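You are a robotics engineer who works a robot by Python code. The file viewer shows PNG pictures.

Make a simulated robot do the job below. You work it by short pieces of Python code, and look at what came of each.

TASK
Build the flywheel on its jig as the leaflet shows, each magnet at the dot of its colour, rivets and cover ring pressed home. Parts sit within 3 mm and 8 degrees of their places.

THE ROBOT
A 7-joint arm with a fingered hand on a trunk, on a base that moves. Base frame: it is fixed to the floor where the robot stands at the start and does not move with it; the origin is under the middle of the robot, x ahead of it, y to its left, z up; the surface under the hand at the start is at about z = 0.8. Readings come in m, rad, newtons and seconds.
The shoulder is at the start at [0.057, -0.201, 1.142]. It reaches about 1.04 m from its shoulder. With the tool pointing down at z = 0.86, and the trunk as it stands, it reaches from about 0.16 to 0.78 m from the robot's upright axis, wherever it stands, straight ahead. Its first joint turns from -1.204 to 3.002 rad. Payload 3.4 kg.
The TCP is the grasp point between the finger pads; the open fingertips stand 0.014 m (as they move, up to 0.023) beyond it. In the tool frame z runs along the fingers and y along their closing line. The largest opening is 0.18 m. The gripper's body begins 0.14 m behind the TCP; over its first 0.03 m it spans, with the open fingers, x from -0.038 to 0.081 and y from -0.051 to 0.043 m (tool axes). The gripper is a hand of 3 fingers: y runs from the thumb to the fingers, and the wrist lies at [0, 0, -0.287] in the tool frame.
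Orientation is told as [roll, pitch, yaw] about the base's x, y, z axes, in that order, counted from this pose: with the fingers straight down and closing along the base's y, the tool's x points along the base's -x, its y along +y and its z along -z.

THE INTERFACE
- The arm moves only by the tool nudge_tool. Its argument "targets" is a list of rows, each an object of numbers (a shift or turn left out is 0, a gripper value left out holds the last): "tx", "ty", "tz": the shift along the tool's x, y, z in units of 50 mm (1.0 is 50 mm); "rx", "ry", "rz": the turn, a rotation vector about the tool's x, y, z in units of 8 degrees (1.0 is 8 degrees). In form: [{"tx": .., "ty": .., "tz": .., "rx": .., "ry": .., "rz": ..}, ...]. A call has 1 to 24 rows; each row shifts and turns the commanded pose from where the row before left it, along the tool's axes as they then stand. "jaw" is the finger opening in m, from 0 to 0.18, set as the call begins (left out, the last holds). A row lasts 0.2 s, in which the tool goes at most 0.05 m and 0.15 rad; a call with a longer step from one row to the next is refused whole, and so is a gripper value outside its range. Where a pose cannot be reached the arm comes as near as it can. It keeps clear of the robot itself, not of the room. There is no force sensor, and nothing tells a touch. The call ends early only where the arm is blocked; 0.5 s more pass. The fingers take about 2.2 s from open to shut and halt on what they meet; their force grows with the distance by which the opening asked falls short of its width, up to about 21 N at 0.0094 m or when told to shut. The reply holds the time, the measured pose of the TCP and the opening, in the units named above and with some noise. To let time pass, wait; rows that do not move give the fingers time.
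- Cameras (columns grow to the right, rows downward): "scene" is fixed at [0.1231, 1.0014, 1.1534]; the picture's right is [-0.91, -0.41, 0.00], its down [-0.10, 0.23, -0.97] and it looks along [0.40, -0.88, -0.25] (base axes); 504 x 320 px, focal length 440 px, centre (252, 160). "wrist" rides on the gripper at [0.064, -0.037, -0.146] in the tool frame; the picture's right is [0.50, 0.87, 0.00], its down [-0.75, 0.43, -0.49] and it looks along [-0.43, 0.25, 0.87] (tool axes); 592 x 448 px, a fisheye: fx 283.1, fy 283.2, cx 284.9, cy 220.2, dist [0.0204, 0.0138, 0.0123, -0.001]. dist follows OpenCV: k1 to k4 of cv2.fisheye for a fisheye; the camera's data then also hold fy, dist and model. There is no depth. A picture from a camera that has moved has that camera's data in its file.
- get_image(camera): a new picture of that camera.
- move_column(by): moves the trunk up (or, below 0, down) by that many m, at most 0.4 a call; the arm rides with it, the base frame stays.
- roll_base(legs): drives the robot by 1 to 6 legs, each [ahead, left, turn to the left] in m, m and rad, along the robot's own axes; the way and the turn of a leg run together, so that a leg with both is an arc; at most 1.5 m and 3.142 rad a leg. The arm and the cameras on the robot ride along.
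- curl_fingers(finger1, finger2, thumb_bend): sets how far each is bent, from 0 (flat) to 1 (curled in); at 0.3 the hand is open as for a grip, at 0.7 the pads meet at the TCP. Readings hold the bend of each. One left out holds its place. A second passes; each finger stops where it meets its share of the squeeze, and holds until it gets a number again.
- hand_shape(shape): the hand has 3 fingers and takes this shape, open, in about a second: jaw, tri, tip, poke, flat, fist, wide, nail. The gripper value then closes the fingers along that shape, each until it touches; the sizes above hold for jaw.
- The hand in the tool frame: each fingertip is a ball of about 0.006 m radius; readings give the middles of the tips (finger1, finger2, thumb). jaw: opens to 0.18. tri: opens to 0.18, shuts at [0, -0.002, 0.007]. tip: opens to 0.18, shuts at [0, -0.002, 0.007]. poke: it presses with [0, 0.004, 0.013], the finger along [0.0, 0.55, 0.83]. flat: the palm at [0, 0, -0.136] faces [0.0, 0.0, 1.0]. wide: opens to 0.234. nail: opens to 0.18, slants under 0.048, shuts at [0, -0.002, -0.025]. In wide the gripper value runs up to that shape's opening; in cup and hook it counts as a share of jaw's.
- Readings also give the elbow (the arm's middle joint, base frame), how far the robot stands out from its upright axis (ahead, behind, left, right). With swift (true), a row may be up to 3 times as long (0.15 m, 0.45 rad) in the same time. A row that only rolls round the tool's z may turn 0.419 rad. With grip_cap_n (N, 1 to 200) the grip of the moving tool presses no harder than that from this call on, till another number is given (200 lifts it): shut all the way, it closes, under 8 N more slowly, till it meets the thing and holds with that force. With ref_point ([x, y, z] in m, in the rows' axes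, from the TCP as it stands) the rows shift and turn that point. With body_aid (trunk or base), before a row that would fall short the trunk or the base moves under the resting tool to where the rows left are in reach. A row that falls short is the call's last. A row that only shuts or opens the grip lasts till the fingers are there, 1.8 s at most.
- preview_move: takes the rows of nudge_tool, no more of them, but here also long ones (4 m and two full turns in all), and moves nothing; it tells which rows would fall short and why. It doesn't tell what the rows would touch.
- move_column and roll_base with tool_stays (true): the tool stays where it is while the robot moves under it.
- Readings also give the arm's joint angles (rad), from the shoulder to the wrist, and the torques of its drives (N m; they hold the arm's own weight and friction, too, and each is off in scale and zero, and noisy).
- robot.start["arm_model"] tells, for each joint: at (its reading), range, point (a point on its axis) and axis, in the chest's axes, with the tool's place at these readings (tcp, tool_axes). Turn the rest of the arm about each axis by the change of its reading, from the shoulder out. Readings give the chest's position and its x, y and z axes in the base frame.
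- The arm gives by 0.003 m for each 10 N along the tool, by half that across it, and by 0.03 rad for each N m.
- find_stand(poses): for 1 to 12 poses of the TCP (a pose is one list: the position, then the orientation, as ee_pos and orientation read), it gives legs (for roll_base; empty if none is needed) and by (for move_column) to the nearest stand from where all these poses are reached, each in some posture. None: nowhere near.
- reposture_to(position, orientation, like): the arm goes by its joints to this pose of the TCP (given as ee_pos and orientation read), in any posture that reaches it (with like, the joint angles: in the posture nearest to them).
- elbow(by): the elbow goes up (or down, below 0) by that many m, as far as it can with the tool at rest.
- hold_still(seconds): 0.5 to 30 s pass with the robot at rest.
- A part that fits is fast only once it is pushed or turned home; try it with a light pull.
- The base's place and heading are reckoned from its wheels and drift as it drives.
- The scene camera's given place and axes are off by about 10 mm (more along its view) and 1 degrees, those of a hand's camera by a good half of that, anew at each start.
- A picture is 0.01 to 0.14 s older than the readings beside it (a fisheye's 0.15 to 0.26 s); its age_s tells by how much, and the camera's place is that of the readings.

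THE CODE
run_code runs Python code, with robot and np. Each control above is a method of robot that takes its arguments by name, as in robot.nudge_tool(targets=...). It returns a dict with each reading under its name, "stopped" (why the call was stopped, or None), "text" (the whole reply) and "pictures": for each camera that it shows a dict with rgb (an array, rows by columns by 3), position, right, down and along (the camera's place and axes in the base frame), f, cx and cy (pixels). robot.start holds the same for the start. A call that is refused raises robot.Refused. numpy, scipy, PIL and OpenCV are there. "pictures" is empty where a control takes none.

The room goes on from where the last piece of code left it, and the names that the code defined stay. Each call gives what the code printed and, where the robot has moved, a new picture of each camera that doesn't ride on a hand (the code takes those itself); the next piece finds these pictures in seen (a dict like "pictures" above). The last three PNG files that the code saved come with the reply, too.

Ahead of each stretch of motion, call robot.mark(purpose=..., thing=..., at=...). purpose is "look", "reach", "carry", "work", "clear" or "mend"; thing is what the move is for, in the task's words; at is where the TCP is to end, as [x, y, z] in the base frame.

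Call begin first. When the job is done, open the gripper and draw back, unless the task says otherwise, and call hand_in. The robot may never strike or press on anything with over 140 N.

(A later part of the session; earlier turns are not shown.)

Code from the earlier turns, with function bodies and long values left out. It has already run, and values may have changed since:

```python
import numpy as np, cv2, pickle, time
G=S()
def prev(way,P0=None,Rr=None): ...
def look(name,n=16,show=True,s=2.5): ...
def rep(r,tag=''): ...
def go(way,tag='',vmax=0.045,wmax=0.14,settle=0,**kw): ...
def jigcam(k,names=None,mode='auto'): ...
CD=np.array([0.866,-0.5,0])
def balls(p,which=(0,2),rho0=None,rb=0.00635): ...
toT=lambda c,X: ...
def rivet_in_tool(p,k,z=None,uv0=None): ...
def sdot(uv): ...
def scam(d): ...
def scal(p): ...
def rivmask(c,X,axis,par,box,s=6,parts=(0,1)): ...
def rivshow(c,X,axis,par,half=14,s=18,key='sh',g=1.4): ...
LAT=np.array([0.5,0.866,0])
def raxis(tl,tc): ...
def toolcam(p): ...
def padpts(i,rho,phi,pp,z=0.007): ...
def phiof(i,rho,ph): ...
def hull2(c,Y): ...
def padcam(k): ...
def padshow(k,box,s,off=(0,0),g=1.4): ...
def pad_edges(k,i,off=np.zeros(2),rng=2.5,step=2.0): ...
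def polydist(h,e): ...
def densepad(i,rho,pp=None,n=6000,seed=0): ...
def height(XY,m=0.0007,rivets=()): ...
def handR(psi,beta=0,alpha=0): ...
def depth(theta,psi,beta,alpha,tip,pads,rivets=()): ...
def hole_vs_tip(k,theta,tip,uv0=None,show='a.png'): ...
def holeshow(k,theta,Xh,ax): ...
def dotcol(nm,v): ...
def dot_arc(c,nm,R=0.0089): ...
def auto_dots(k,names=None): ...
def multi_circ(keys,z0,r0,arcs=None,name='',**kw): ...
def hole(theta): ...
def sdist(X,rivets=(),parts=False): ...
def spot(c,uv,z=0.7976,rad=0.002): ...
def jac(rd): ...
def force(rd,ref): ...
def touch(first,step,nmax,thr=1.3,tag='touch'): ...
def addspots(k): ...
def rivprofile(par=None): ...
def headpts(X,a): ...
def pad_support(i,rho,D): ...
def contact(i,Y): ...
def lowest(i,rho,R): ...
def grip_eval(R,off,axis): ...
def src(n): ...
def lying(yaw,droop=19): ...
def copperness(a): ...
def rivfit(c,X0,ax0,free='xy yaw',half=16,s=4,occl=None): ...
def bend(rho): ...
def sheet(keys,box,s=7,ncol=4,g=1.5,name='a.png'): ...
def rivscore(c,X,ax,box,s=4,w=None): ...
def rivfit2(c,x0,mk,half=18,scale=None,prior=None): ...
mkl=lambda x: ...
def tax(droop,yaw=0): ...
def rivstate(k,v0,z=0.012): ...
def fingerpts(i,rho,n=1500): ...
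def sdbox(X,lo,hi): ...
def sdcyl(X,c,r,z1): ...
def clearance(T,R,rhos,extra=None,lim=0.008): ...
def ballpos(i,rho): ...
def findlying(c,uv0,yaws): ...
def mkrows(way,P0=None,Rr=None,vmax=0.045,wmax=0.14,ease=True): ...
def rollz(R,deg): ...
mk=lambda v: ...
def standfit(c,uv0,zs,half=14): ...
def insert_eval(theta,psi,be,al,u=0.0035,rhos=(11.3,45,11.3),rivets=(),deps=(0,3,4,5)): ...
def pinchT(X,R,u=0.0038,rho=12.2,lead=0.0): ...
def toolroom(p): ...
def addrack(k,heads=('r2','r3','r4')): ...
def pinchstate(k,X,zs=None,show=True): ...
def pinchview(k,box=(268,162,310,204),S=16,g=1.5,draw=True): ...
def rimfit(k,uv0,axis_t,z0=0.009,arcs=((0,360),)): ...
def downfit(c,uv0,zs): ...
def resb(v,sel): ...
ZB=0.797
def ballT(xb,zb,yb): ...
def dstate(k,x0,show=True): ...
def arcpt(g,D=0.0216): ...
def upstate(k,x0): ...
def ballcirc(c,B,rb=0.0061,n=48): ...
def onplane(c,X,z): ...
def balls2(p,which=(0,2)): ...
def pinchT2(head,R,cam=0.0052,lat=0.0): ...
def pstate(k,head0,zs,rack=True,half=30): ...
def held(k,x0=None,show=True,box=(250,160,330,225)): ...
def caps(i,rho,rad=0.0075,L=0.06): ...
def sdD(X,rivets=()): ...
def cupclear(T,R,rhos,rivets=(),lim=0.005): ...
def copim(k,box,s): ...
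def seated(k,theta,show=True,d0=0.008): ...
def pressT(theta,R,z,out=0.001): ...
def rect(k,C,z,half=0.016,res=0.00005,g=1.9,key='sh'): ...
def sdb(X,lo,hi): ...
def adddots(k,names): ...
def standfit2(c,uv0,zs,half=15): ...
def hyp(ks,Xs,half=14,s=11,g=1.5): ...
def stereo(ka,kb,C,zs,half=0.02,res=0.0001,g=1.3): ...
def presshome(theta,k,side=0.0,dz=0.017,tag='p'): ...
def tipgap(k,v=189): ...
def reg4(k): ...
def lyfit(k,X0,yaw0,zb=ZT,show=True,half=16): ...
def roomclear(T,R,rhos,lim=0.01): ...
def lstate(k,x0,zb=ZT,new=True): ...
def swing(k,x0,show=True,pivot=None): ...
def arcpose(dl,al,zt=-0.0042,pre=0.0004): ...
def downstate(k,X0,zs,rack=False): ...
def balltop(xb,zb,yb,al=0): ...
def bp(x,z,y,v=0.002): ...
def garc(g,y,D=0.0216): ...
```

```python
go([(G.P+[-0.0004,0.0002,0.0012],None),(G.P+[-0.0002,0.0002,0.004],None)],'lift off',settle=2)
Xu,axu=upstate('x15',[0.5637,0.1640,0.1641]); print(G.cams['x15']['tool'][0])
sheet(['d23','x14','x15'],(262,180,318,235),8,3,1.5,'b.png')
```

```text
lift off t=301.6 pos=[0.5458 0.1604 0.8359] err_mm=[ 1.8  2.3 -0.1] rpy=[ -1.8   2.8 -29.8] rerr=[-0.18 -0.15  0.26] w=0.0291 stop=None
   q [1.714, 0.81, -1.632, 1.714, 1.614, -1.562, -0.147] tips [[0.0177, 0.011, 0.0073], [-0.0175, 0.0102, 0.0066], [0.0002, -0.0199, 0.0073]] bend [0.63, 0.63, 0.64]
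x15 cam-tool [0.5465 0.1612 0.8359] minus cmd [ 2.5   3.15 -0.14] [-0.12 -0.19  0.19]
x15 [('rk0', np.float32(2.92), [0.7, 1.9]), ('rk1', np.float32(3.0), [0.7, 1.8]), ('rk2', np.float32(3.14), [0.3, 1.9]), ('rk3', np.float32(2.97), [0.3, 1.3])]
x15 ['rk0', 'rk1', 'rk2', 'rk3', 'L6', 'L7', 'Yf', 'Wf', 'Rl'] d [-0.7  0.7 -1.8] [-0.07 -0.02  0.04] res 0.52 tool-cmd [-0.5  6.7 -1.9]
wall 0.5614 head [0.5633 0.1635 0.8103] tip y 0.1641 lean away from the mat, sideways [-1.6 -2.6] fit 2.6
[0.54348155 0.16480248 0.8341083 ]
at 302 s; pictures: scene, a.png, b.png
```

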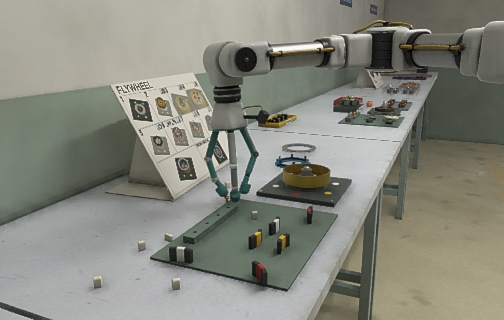

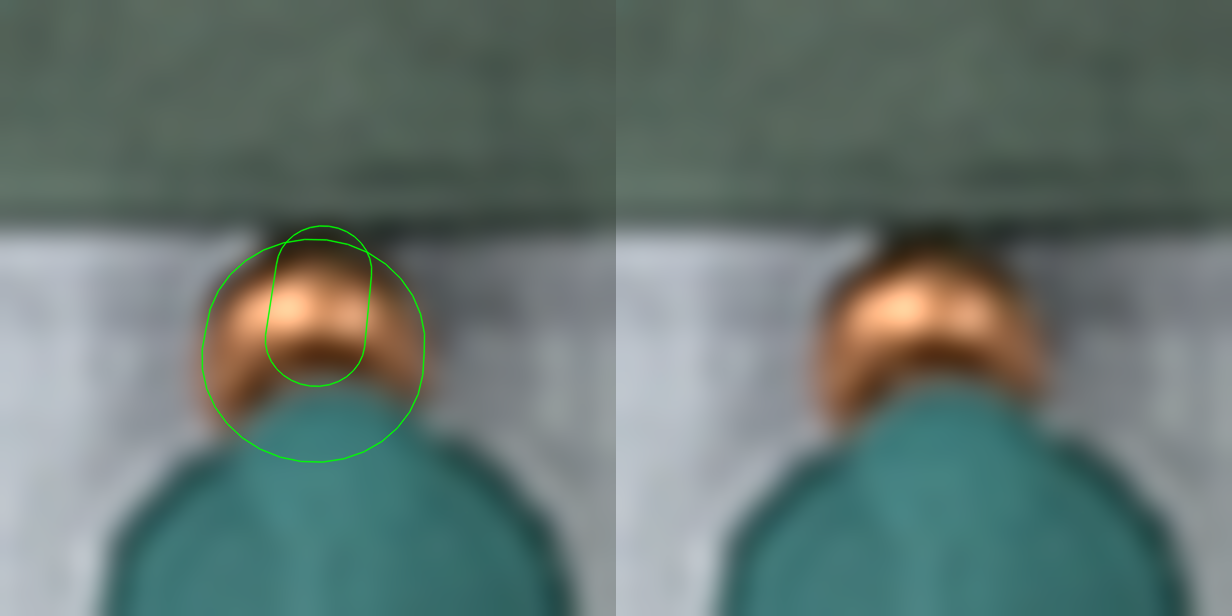

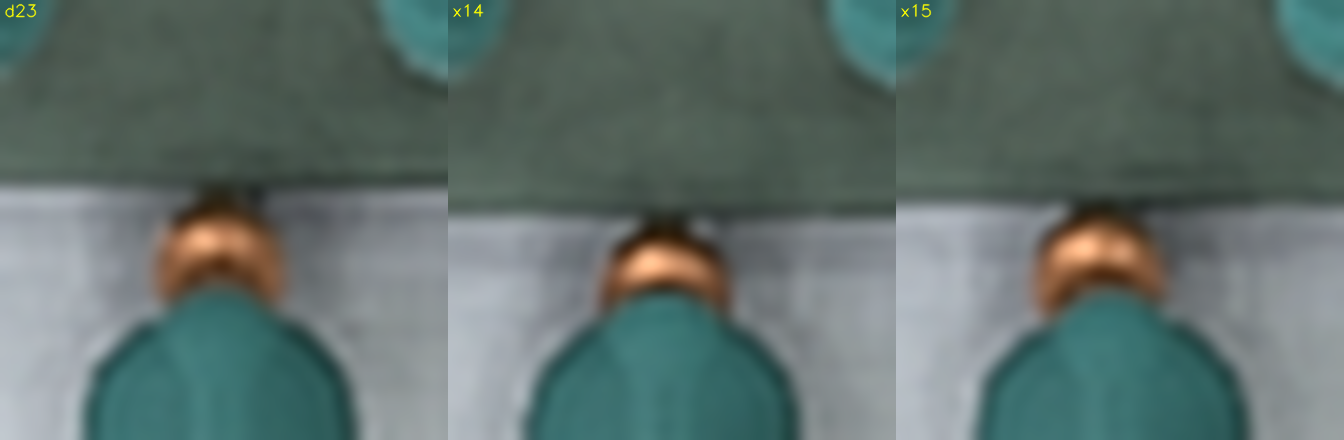

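```python
H1=np.array([0.5641,0.1636,0.8103]); Rp=handR(-30,0,-8); off=np.array([-0.0007,0.0066,-0.0003]); Tp=pinchT2(H1,Rp,0.0056)-off+[0,0,0.0003]
robot.mark(purpose='reach',thing='rivet',at=Tp.tolist())
go([(G.P+[0.012,0,0.001],handR(-30,0,-2)),(Tp+[-0.002,0,0.006],Rp),(Tp,Rp,0.004)],'to r1',settle=1,grip_cap_n=8)
r=robot.curl_fingers(finger1=bend(16.5),finger2=bend(46),thumb_bend=bend(16.5)); rep(r,'narrow')
X,B,c=pstate('y0',H1,ZB)
```

```text
to r1 t=302.7 pos=[0.5716 0.1599 0.8229] err_mm=[2.7 2.9 0.7] rpy=[  3.8  -7.1 -30. ] rerr=[-0.3  -0.04  0.25] w=0.0292 stop=None
   q [1.688, 0.876, -1.669, 1.841, 1.412, -1.4, -0.066] tips [[0.0177, 0.011, 0.0073], [-0.0175, 0.0102, 0.0066], [0.0002, -0.0199, 0.0073]] bend [0.63, 0.63, 0.64]
narrow t=304.0 pos=[0.5715 0.1597 0.8226] err_mm=[2.6 2.7 0.4] rpy=[  3.8  -7.1 -30. ] rerr=[-0.3  -0.04  0.25] w=0.0115 stop=None
   q [1.688, 0.876, -1.669, 1.841, 1.412, -1.398, -0.066] tips [[0.0143, 0.0083, 0.0074], [-0.0406, 0.0223, 0.0076], [0.0001, -0.0148, 0.007]] bend [0.66, 0.53, 0.66]
y0 cam-tool [0.5699 0.1593 0.8207] minus cmd [ 1.03  2.26 -1.51] [-0.32 -0.16  0.23]
y0 [('rk0', np.float32(2.9), [-0.8, -0.4]), ('rk1', np.float32(3.01), [-0.7, -0.4]), ('rk2', np.float32(3.11), [-1.0, -0.3]), ('rk3', np.float32(3.25), [-1.1, -0.2])]
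y0 ['rk0', 'rk1', 'rk2', 'rk3', 'L5', 'L6', 'L7', 'Wf'] d [-0.   0.7 -0.1] [ 0.07 -0.05 -0.04] res 0.14 tool-cmd [-1.3  5.9 -1.6]
head [0.5641 0.1633 0.8103] fit 13.1 | head-mid cam,lat,z [-0.6  -0.7   1.01] | balls cam [np.float64(6.3), np.float64(4.9)] lat [np.float64(13.9), np.float64(-11.4)] z [np.float64(0.8091), np.float64(0.8094)]
head in tool: cam,lat,z [4.89 0.52 9.69] tool [0.5676 0.1629 0.8206]
at 304 s; pictures: scene, a.png
```

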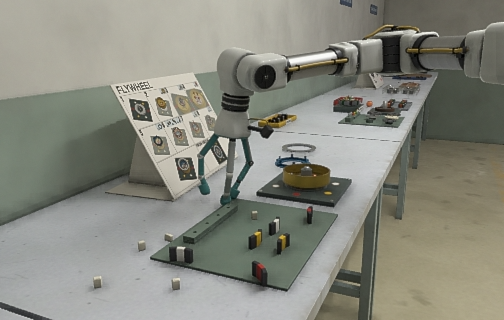

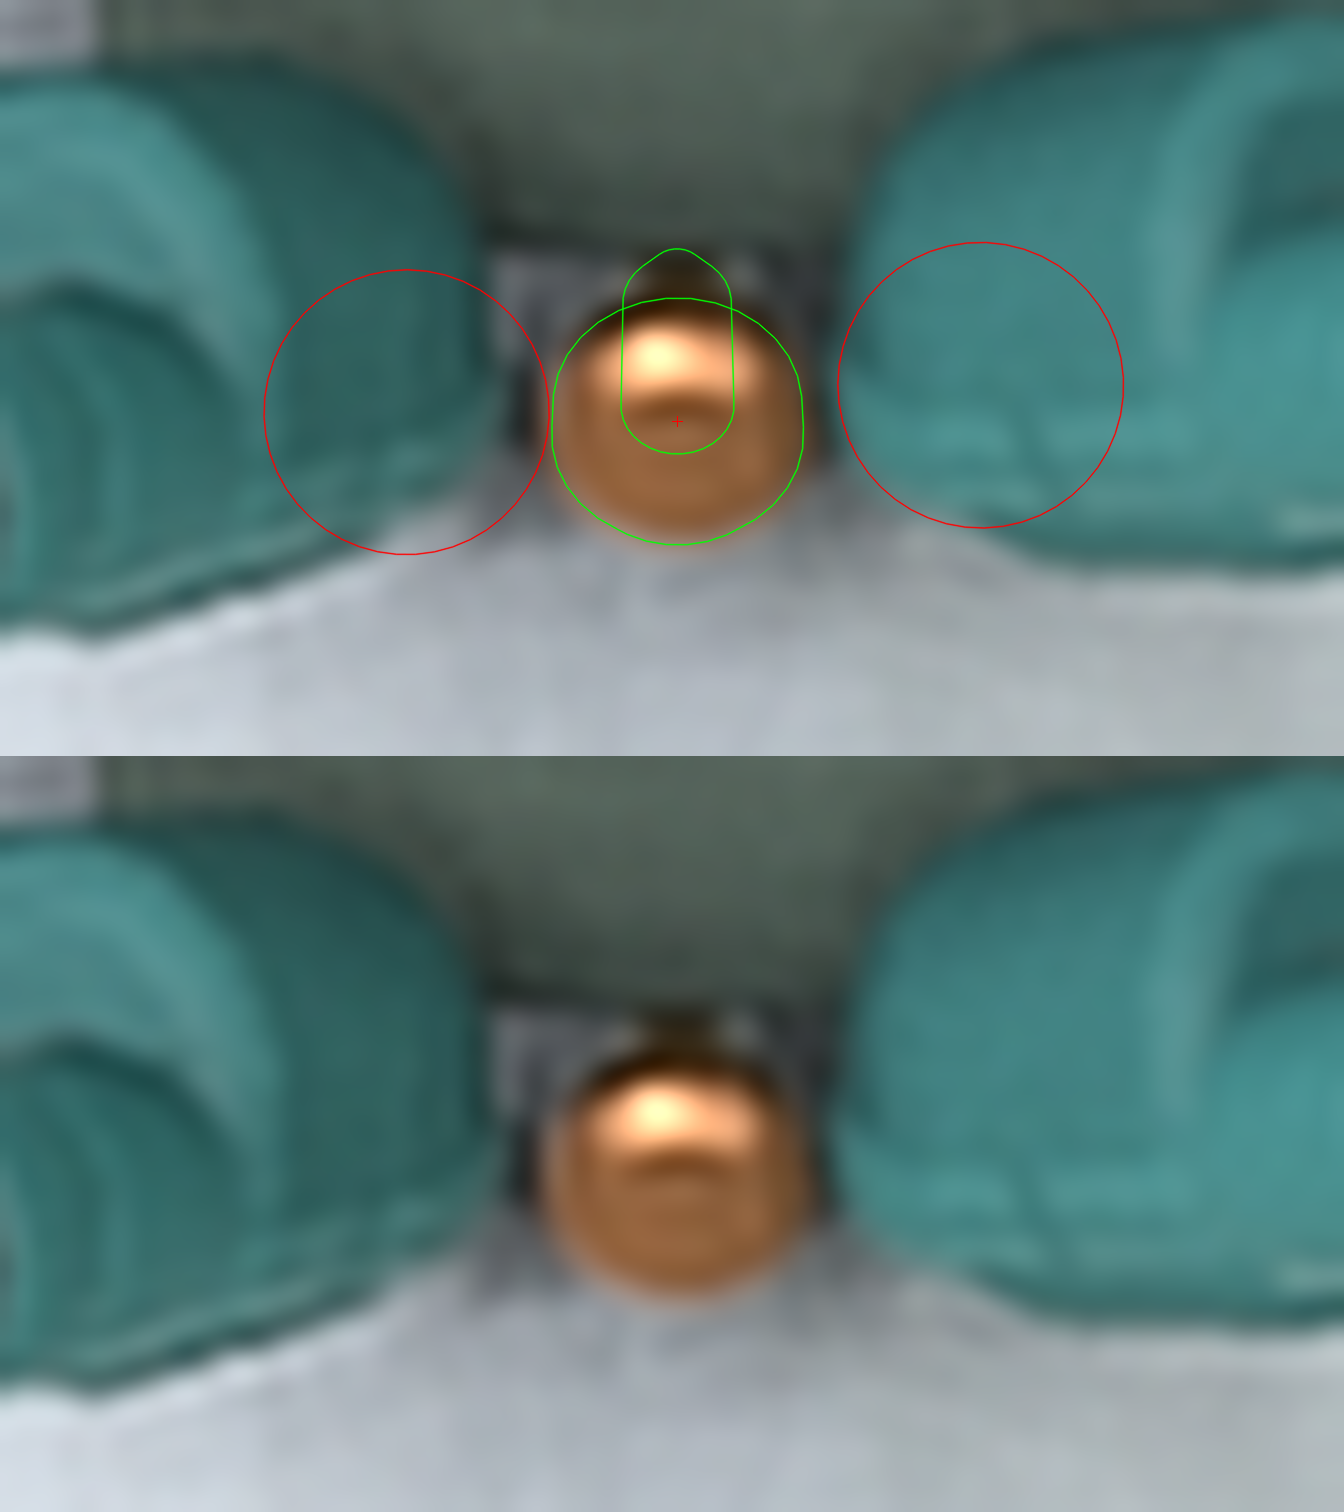

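```python
R_=c['tool'][1]
go([(G.P+R_@(CD*(-0.0004)+LAT*0.0005)*[1,1,0]+[0,0,0.0011],None)],'trim',settle=2,grip_cap_n=3)
X,B,c=pstate('y1',X,ZB); h=np.array([CD,LAT,[0,0,1]])@(c['tool'][1].T@(X-c['tool'][0]))
if abs(h[0]-0.0052)<0.0009 and abs(h[1])<0.001 and abs(h[2]-0.0108)<0.0009:
    r=robot.curl_fingers(finger1=bend(11.8),thumb_bend=bend(11.8)); rep(r,'pinch')
    X,B,c=pstate('y2',X,ZB); sheet(['s3','y2'],(245,165,335,225),8,2,1.6,'b.png')
```

```text
trim t=304.7 pos=[0.5722 0.16   0.8231] err_mm=[ 2.9  2.5 -0.2] rpy=[  3.8  -7.1 -30. ] rerr=[-0.3  -0.04  0.25] w=0.0115 stop=None
   q [1.688, 0.874, -1.669, 1.84, 1.412, -1.4, -0.065] tips [[0.0143, 0.0083, 0.0074], [-0.0406, 0.0235, 0.0081], [0.0001, -0.0148, 0.007]] bend [0.66, 0.52, 0.66]
y1 cam-tool [0.5703 0.1607 0.823 ] minus cmd [ 1.    3.18 -0.3 ] [-0.34 -0.1   0.2 ]
y1 [('rk0', np.float32(2.94), [1.2, 1.2]), ('rk1', np.float32(3.07), [1.4, 1.3]), ('rk2', np.float32(3.16), [1.0, 1.4]), ('rk3', np.float32(3.3), [0.9, 1.5])]
y1 ['rk0', 'rk1', 'rk2', 'rk3', 'L5', 'L6', 'L7', 'Wf'] d [-0.2  0.2 -1.9] [ 0.08 -0.09 -0.02] res 0.16 tool-cmd [-1.5  6.3 -2.2]
head [0.5642 0.1635 0.8103] fit 14.1 | head-mid cam,lat,z [-0.77 -0.93  0.56] | balls cam [np.float64(6.4), np.float64(5.5)] lat [np.float64(14.0), np.float64(-12.5)] z [np.float64(0.8096), np.float64(0.8099)]
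head in tool: cam,lat,z [ 5.1  -0.17 10.16] tool [0.5678 0.1638 0.8211]
pinch t=305.7 pos=[0.5722 0.16   0.8231] err_mm=[ 2.9  2.5 -0.2] rpy=[  3.8  -7.1 -30. ] rerr=[-0.3  -0.04  0.25] w=0.0064 stop=None
   q [1.688, 0.874, -1.669, 1.84, 1.412, -1.4, -0.065] tips [[0.0105, 0.0071, 0.0079], [-0.0406, 0.0235, 0.0081], [-0.0002, -0.0101, 0.0077]] bend [0.67, 0.52, 0.68]
y2 cam-tool [0.5703 0.1607 0.8229] minus cmd [ 1.    3.19 -0.4 ] [-0.34 -0.1   0.21]
y2 [('rk0', np.float32(2.93), [1.0, 1.0]), ('rk1', np.float32(3.07), [1.3, 1.1]), ('rk2', np.float32(3.18), [0.9, 1.2]), ('rk3', np.float32(3.26), [0.8, 1.1])]
y2 ['rk0', 'rk1', 'rk2', 'rk3', 'L5', 'L6', 'L7', 'Wf'] d [-0.1  0.2 -1.7] [ 0.08 -0.1  -0.02] res 0.15 tool-cmd [-1.4  6.3 -2.1]
head [0.5655 0.1643 0.8103] fit 4.3 | head-mid cam,lat,z [-1.    0.05  0.32] | balls cam [np.float64(5.2), np.float64(4.6)] lat [np.float64(12.0), np.float64(-10.8)] z [np.float64(0.8099), np.float64(0.8101)]
head in tool: cam,lat,z [ 3.86  0.61 10.42] tool [0.5678 0.1638 0.8212]
at 306 s; pictures: scene, a.png, b.png
```

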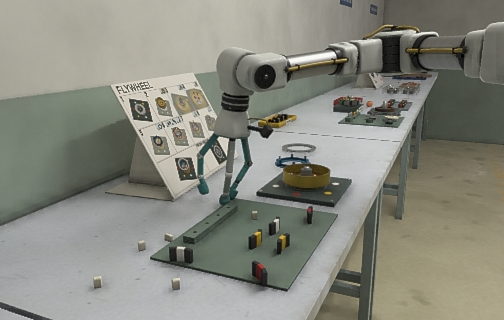

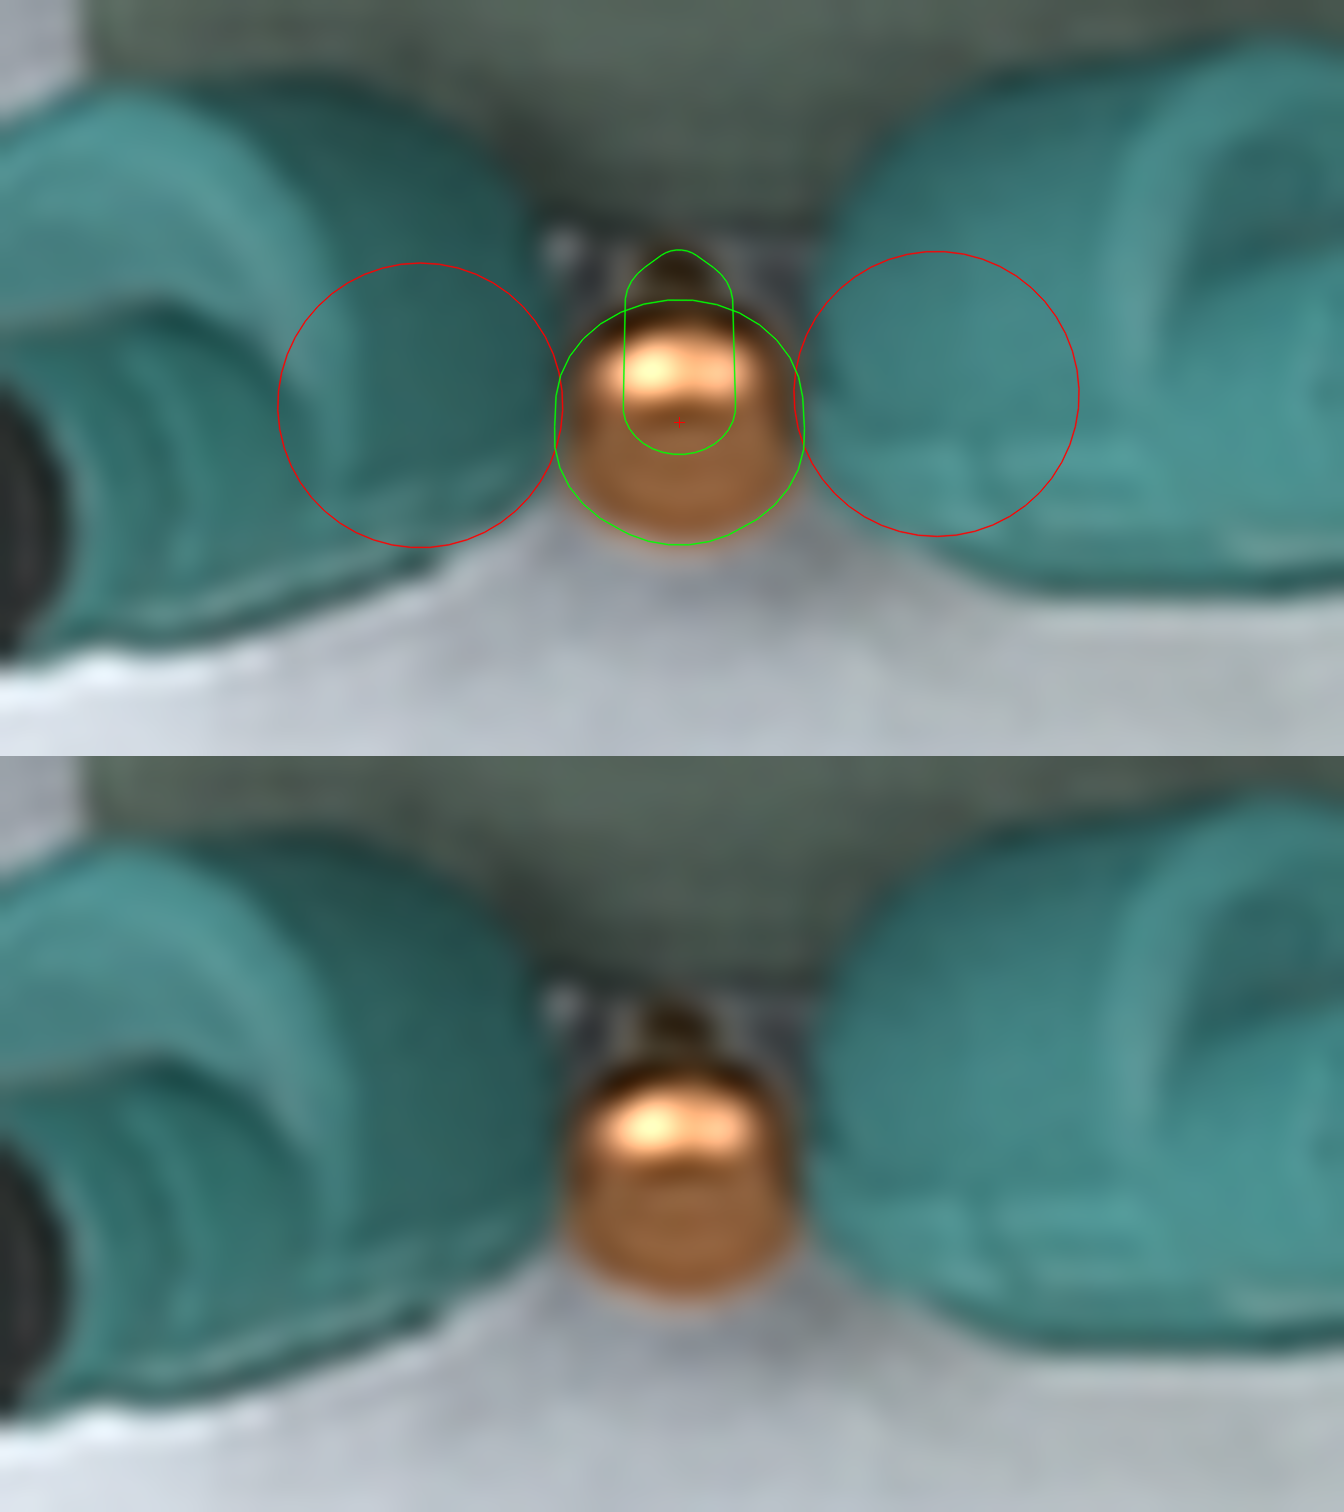

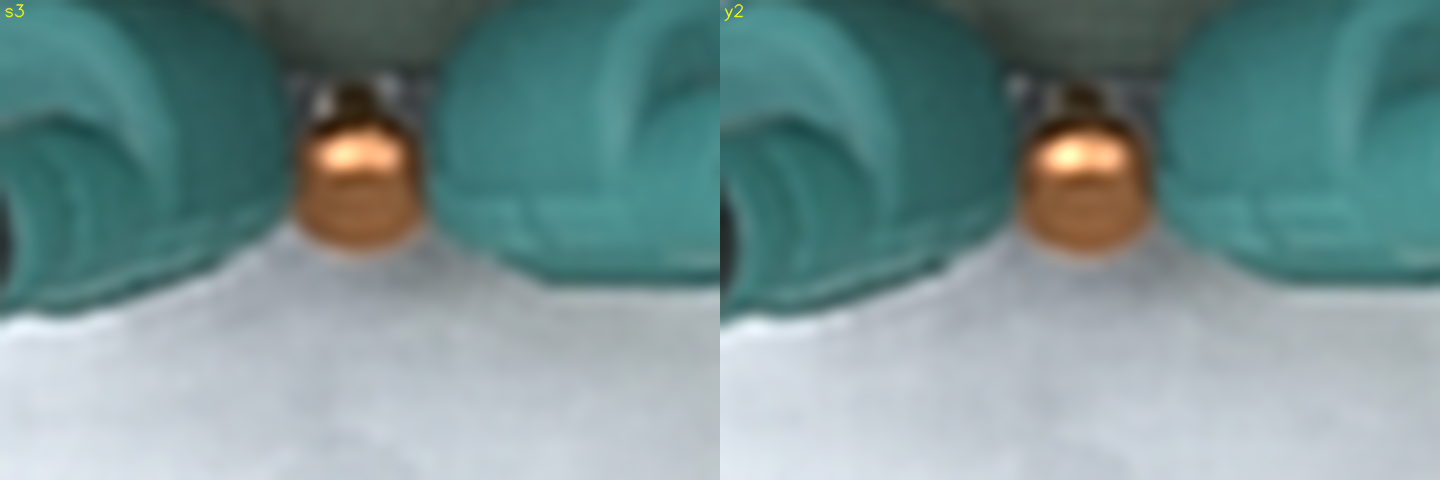

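```python
v,Xh,axh=held('y2',show=False); H=hole(315)
OFF=np.array([0.0004,0.005,0.0]); Ri=handR(91,2,-7.5); Ti=H-Ri@(Xh-axh*0.0137)-OFF
print(cupclear(Ti+OFF-[0,0,0.005],Ri,(12.5,46,12.5),(135,45,225)))
P0=G.P.copy()
way=[(P0+[0.001,0,0.010],None,0.005),(P0+[-0.006,-0.010,0.04],handR(-20,0,-8),0.02),(np.r_[P0[:2]+[-0.04,-0.055],0.897],handR(15,1,-8),0.04),(np.r_[Ti[:2]+[0.002,0.004],0.897],handR(84,2,-7.5),0.045),(Ti+[0,0,0.028],Ri,0.02),(Ti+[0,0,0.010],Ri,0.01)]
r=prev([(w[0],G.R if w[1] is None else w[1]) for w in way])
if 'every row is in reach' in r['text']:
    robot.mark(purpose='carry',thing='rivet',at=(H+[0,0,0.02]).tolist())
    go(way[:4],'carry'); go(way[4:],'over hole',settle=4)
    p=look('y3'); c=jigcam('y3'); v5,Xh5,ax5=held('y3',v,show=False); d=holeshow('y3',315,Xh,axh)
    sheet(['y2','y3'],(265,160,315,215),12,2,1.8,'b.png')
```

```text
y2 head cam,lat [3.49 0.78] tip leans to cam,lat (deg) [ 3.1 -2.7] fit 4.9
[{'wall': 2.3, 'flange': 2.8, 'boss': 1.6}, {}, {'wall': 2.4, 'flange': 2.0, 'pin': 4.8}]
every row is in reach
fingertips at the last pose, as now bent (base frame): [[0.435, -0.028, 0.855], [0.418, 0.023, 0.861], [0.453, -0.017, 0.855]]
carry t=310.1 pos=[ 0.4461 -0.0146  0.898 ] err_mm=[4.3 1.3 1. ] rpy=[ 5.6 -5.1 83.8] rerr=[-0.38  0.1   0.09] w=0.0059 stop=None
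   q [1.801, 1.269, -1.552, 1.859, 1.761, -1.693, -2.429] tips [[0.0105, 0.0071, 0.0079], [-0.0406, 0.0235, 0.0081], [-0.0002, -0.0101, 0.0077]] bend [0.67, 0.52, 0.68]
over hole t=311.6 pos=[ 0.4438 -0.0185  0.8634] err_mm=[4.  1.4 0.4] rpy=[ 5.4 -5.4 90.9] rerr=[-0.1  -0.06  0.19] w=0.0058 stop=None
   q [1.738, 1.274, -1.566, 1.861, 1.719, -1.639, -2.566] tips [[0.0105, 0.0071, 0.0079], [-0.0406, 0.0235, 0.0081], [-0.0002, -0.0101, 0.0077]] bend [0.67, 0.52, 0.68]
y3 cam-tool [ 0.4416 -0.0171  0.8629] minus cmd [ 1.76  2.81 -0.04] [-0.08 -0.06  0.12]
y3 ['Yf', 'Wf', 'Rr'] d [ 1.4 -1.8 -0.9] [-0.   -0.01  0.05] res 0.06 tool-cmd [ 0.8  3.9 -1. ]
y3 head cam,lat [3.09 1.  ] tip leans to cam,lat (deg) [15.2 -5. ] fit 26.4
hole-tip mm [-0.45  1.11 -9.03] head px [-0.01 -1.67]
at 312 s; pictures: scene, y3.png, a.png, b.png
```

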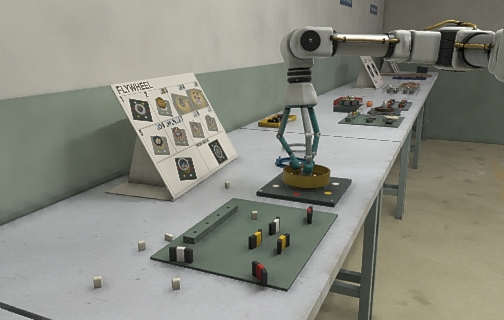

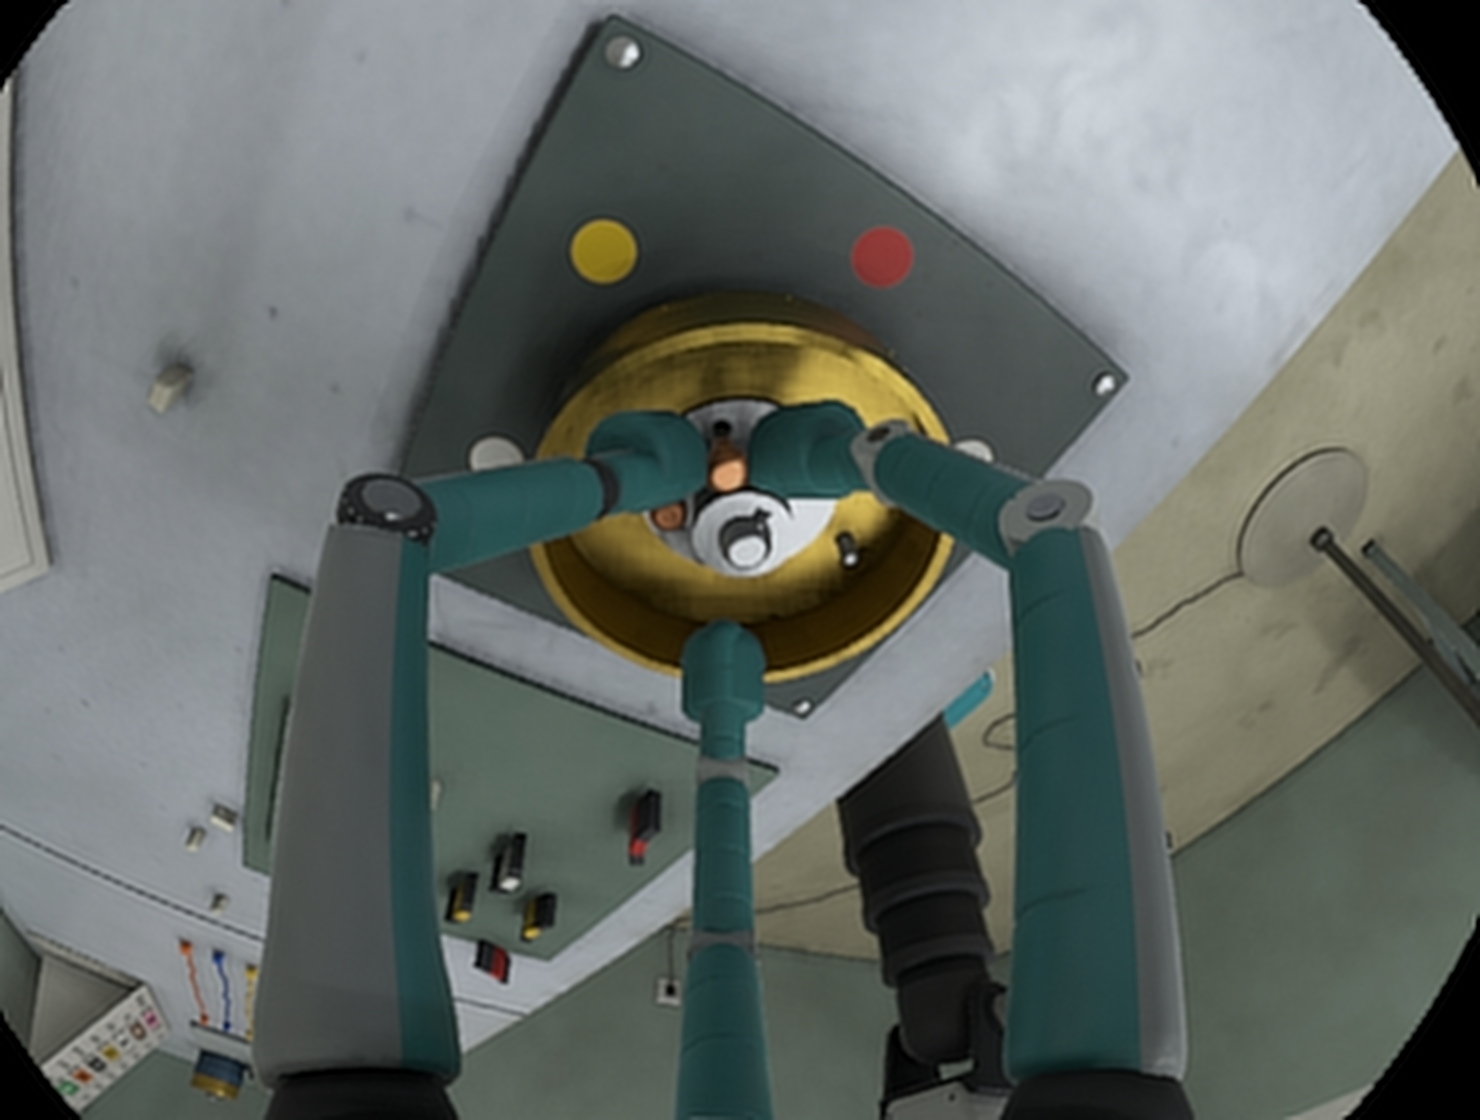

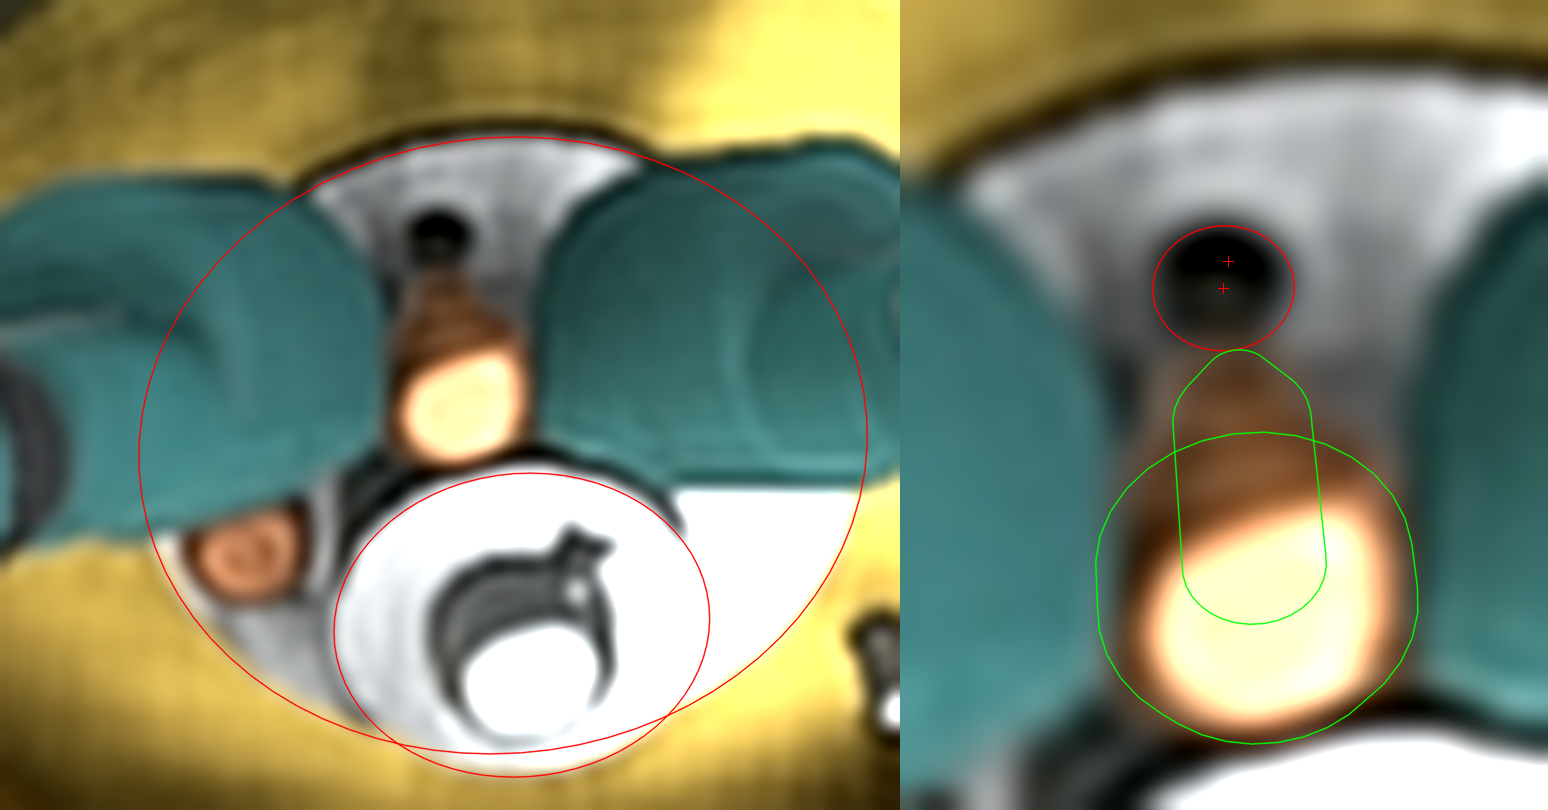

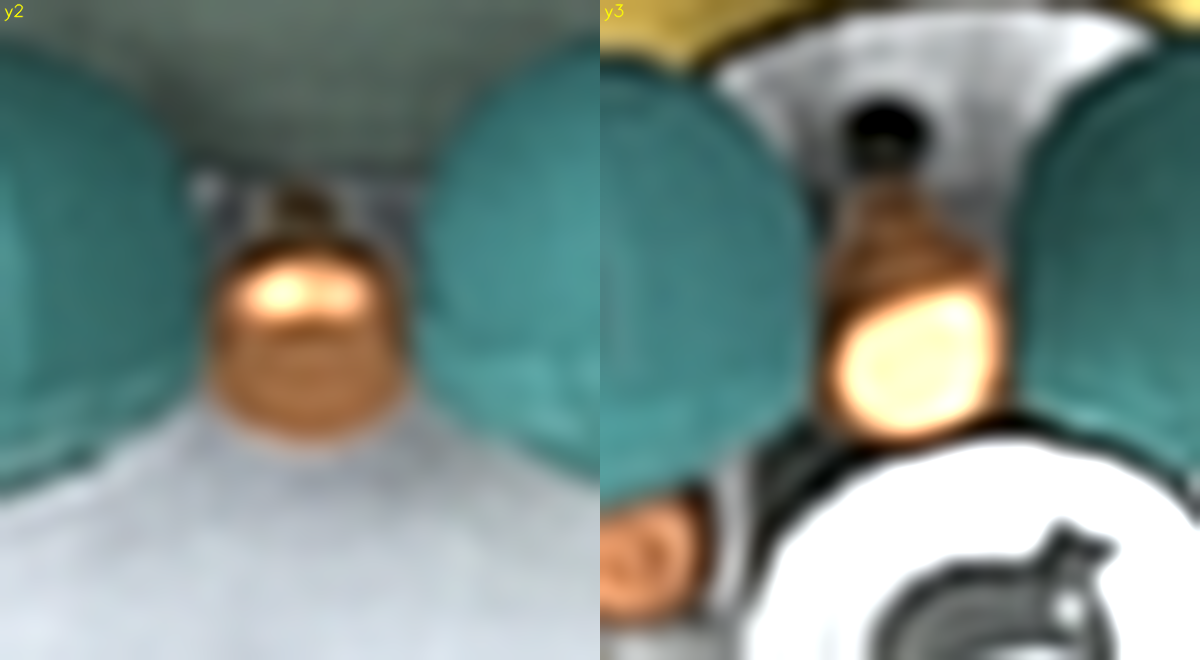

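```python
go([(G.P+d*[0.8,0.8,0.5],None),(G.P+d*[0.8,0.8,1]+[0,0,0.0017],None)],'near hole',settle=3); ref=G.last
p=look('y4',show=False); c=jigcam('y4'); d=holeshow('y4',315,Xh,axh)
```

```text
near hole t=312.7 pos=[ 0.4415 -0.017   0.8558] err_mm=[2.  2.  0.2] rpy=[ 5.4 -5.4 90.9] rerr=[-0.1  -0.06  0.19] w=0.0058 stop=None
   q [1.726, 1.274, -1.569, 1.866, 1.712, -1.625, -2.564] tips [[0.0105, 0.0071, 0.0079], [-0.0406, 0.0235, 0.0081], [-0.0002, -0.0101, 0.0077]] bend [0.67, 0.52, 0.68]
y4 cam-tool [ 0.4424 -0.0158  0.8552] minus cmd [ 2.95  3.2  -0.4 ] [-0.06 -0.08  0.2 ]
y4 ['Yf', 'Wf', 'Rr'] d [ 0.2 -1.7 -0.4] [-0.01  0.01 -0.03] res 0.04 tool-cmd [ 0.8  4.4 -0.8]
hole-tip mm [-0.09 -0.24 -1.84] head px [ 0.2  -0.28]
at 313 s; pictures: scene, a.png, b.png
```

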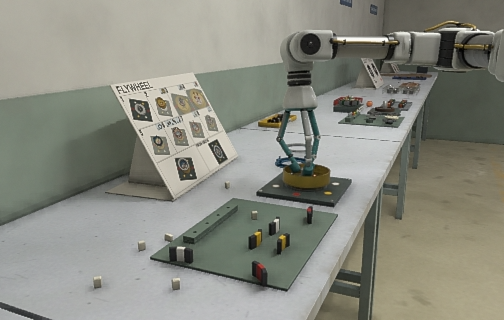

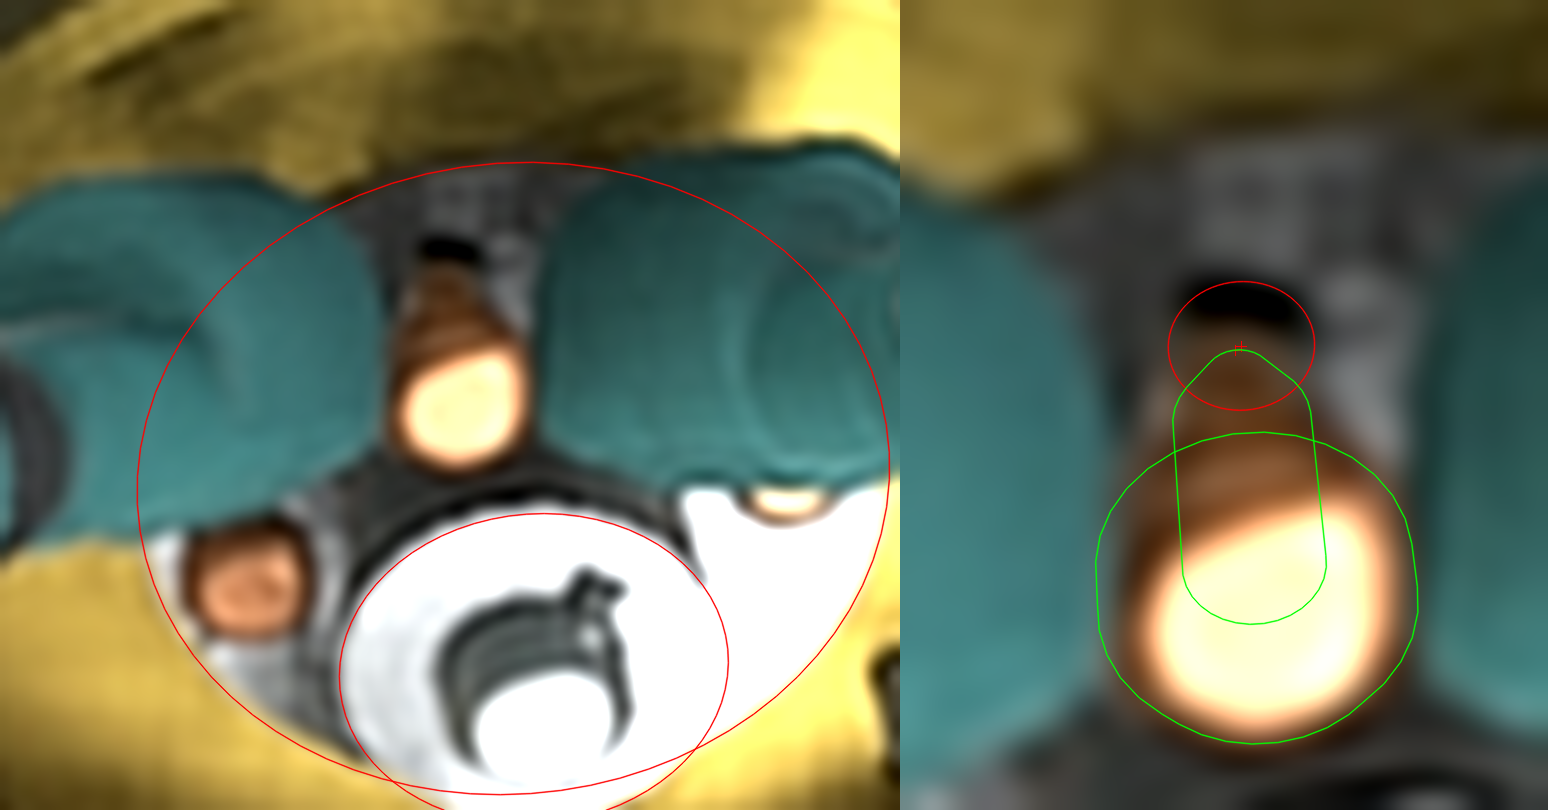

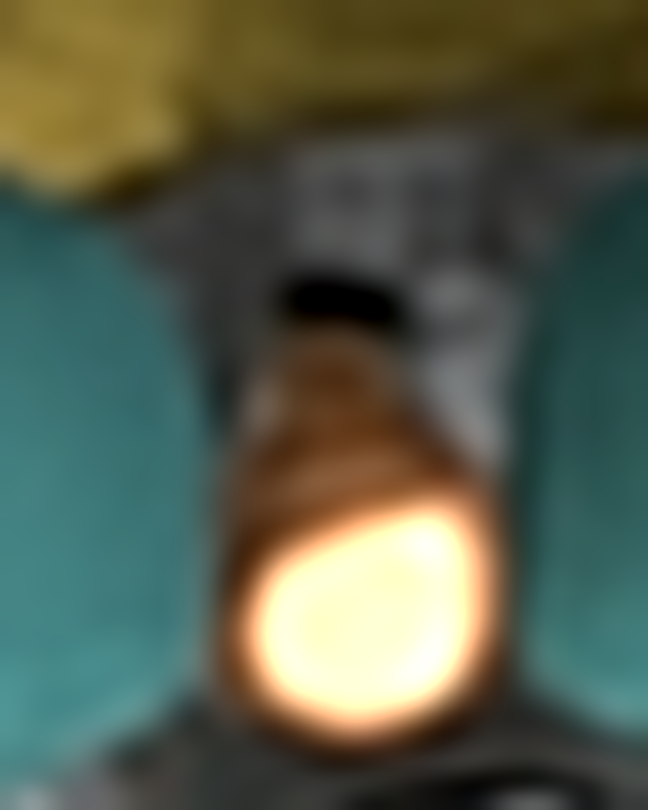

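```python
R_=G.cams['y4']['tool'][1]; cdw=R_@CD*[1,1,0]; law=R_@LAT*[1,1,0]; P0=G.P.copy()
go([(P0+cdw*0.0003+law*0.0002+[0,0,-0.004],None,0.002),(P0+cdw*0.0011+law*0.0001+[0,0,-0.0075],None,0.0018)],'enter',settle=2); print(force(G.last,ref))
p=look('y5',show=False); c=jigcam('y5'); d=holeshow('y5',315,Xh,axh)
sheet(['y4','y5'],(260,158,320,215),11,2,1.6,'b.png')
```

```text
enter t=314.2 pos=[ 0.4427 -0.017   0.8476] err_mm=[ 2.8  3.  -0.5] rpy=[ 5.4 -5.4 90.9] rerr=[-0.1  -0.06  0.19] w=0.0058 stop=None
   q [1.712, 1.274, -1.573, 1.862, 1.703, -1.613, -2.569] tips [[0.0105, 0.0071, 0.0079], [-0.0406, 0.0235, 0.0081], [-0.0002, -0.0101, 0.0077]] bend [0.67, 0.52, 0.68]
[-0.3  0.   0.4]
y5 cam-tool [ 0.4424 -0.0179  0.8488] minus cmd [2.43 2.1  0.65] [-0.13 -0.14  0.11]
y5 ['Yf', 'Rr'] d [ 0.3 -0.5 -1. ] [ 0. -0.  0.] res 0.02 tool-cmd [ 0.4  4.5 -0.4]
hole-tip mm [-0.19  0.69  5.22] head px [ 0.15 -1.24]
at 314 s; pictures: scene, a.png, b.png
```

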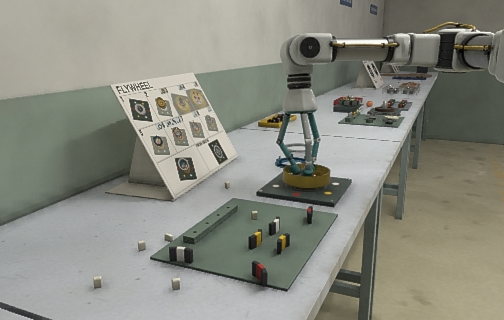

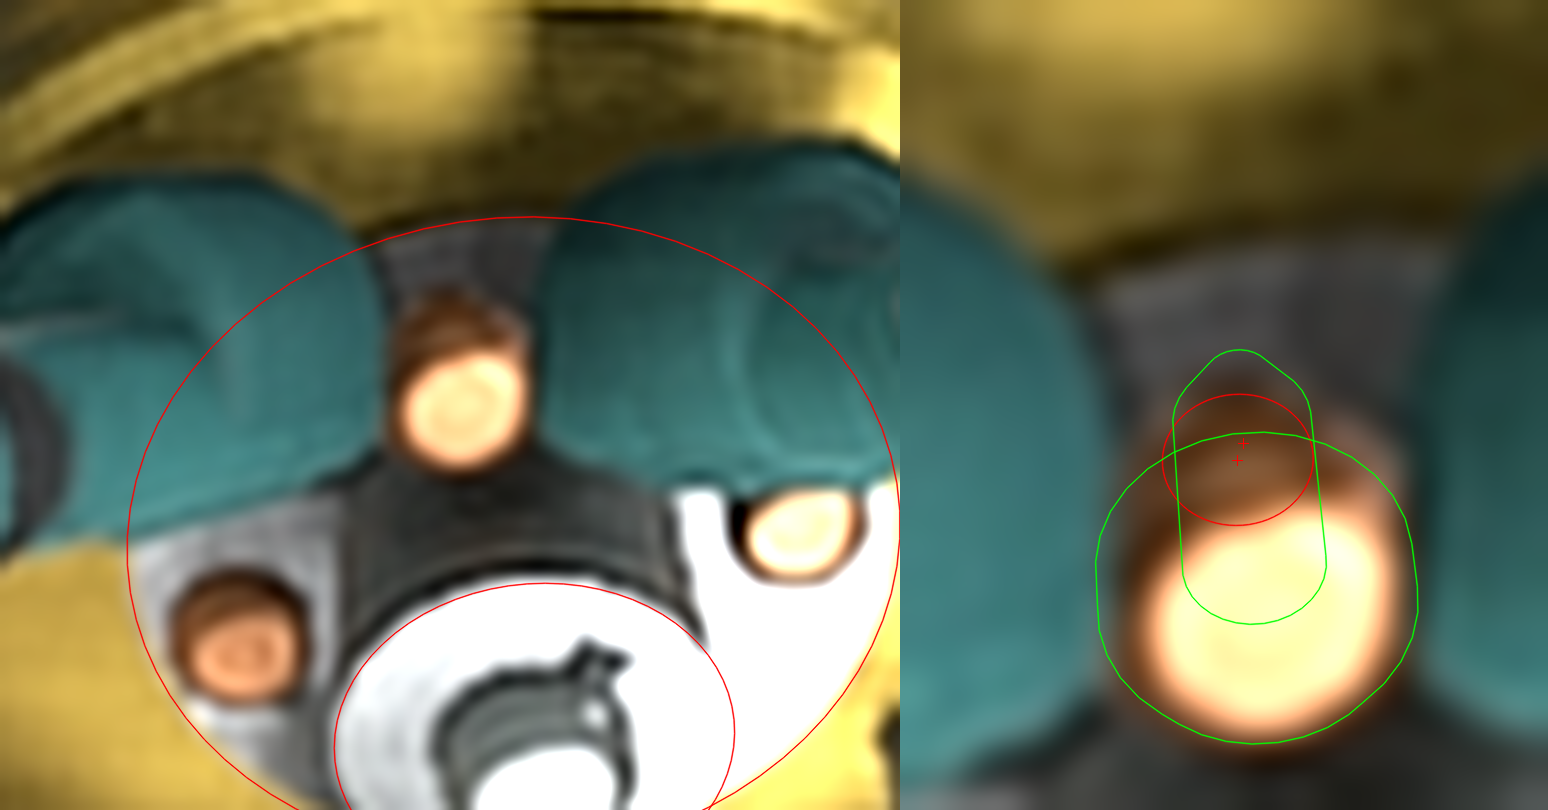

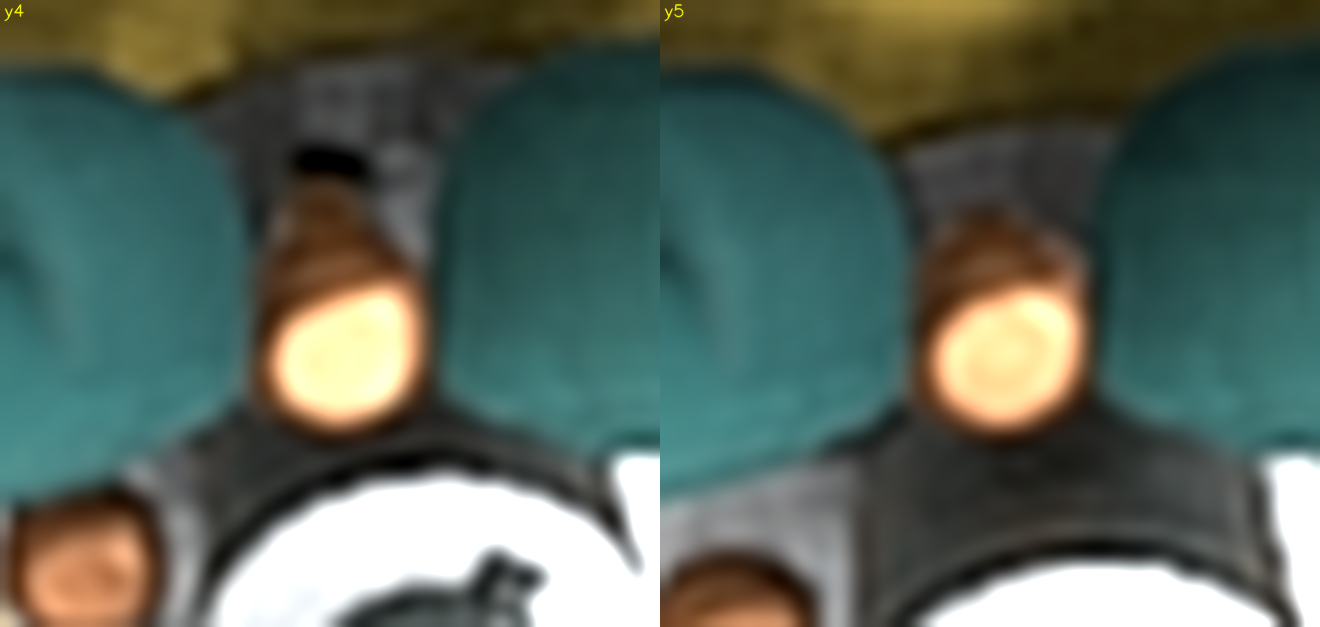

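```python
r=robot.curl_fingers(finger1=bend(15),thumb_bend=bend(15)); rep(r,'let go'); print(force(G.last,ref))
p=look('y6',show=False); c=jigcam('y6'); seated('y6',315); sheet(['y5','y6'],(235,150,335,235),7,2,1.3,'b.png')
```

```text
let go t=315.3 pos=[ 0.4428 -0.0169  0.8477] err_mm=[ 2.9  3.1 -0.4] rpy=[ 5.4 -5.4 90.9] rerr=[-0.1  -0.06  0.19] w=0.0109 stop=None
   q [1.712, 1.274, -1.573, 1.862, 1.703, -1.611, -2.569] tips [[0.0133, 0.0069, 0.0068], [-0.0406, 0.0235, 0.0081], [0.0003, -0.0145, 0.0073]] bend [0.66, 0.52, 0.66]
[ 0.2  0.1 -0.5]
y6 cam-tool [ 0.4424 -0.0178  0.8488] minus cmd [2.45 2.21 0.65] [-0.12 -0.16  0.13]
y6 ['Yf', 'Rr'] d [ 0.7 -0.9 -1.2] [ 0. -0.  0.] res 0.02 tool-cmd [ 0.8  4.2 -0.5]
depth 11.1 sideways 0.1 fit 22.0
at 315 s; pictures: scene, a.png, b.png
```

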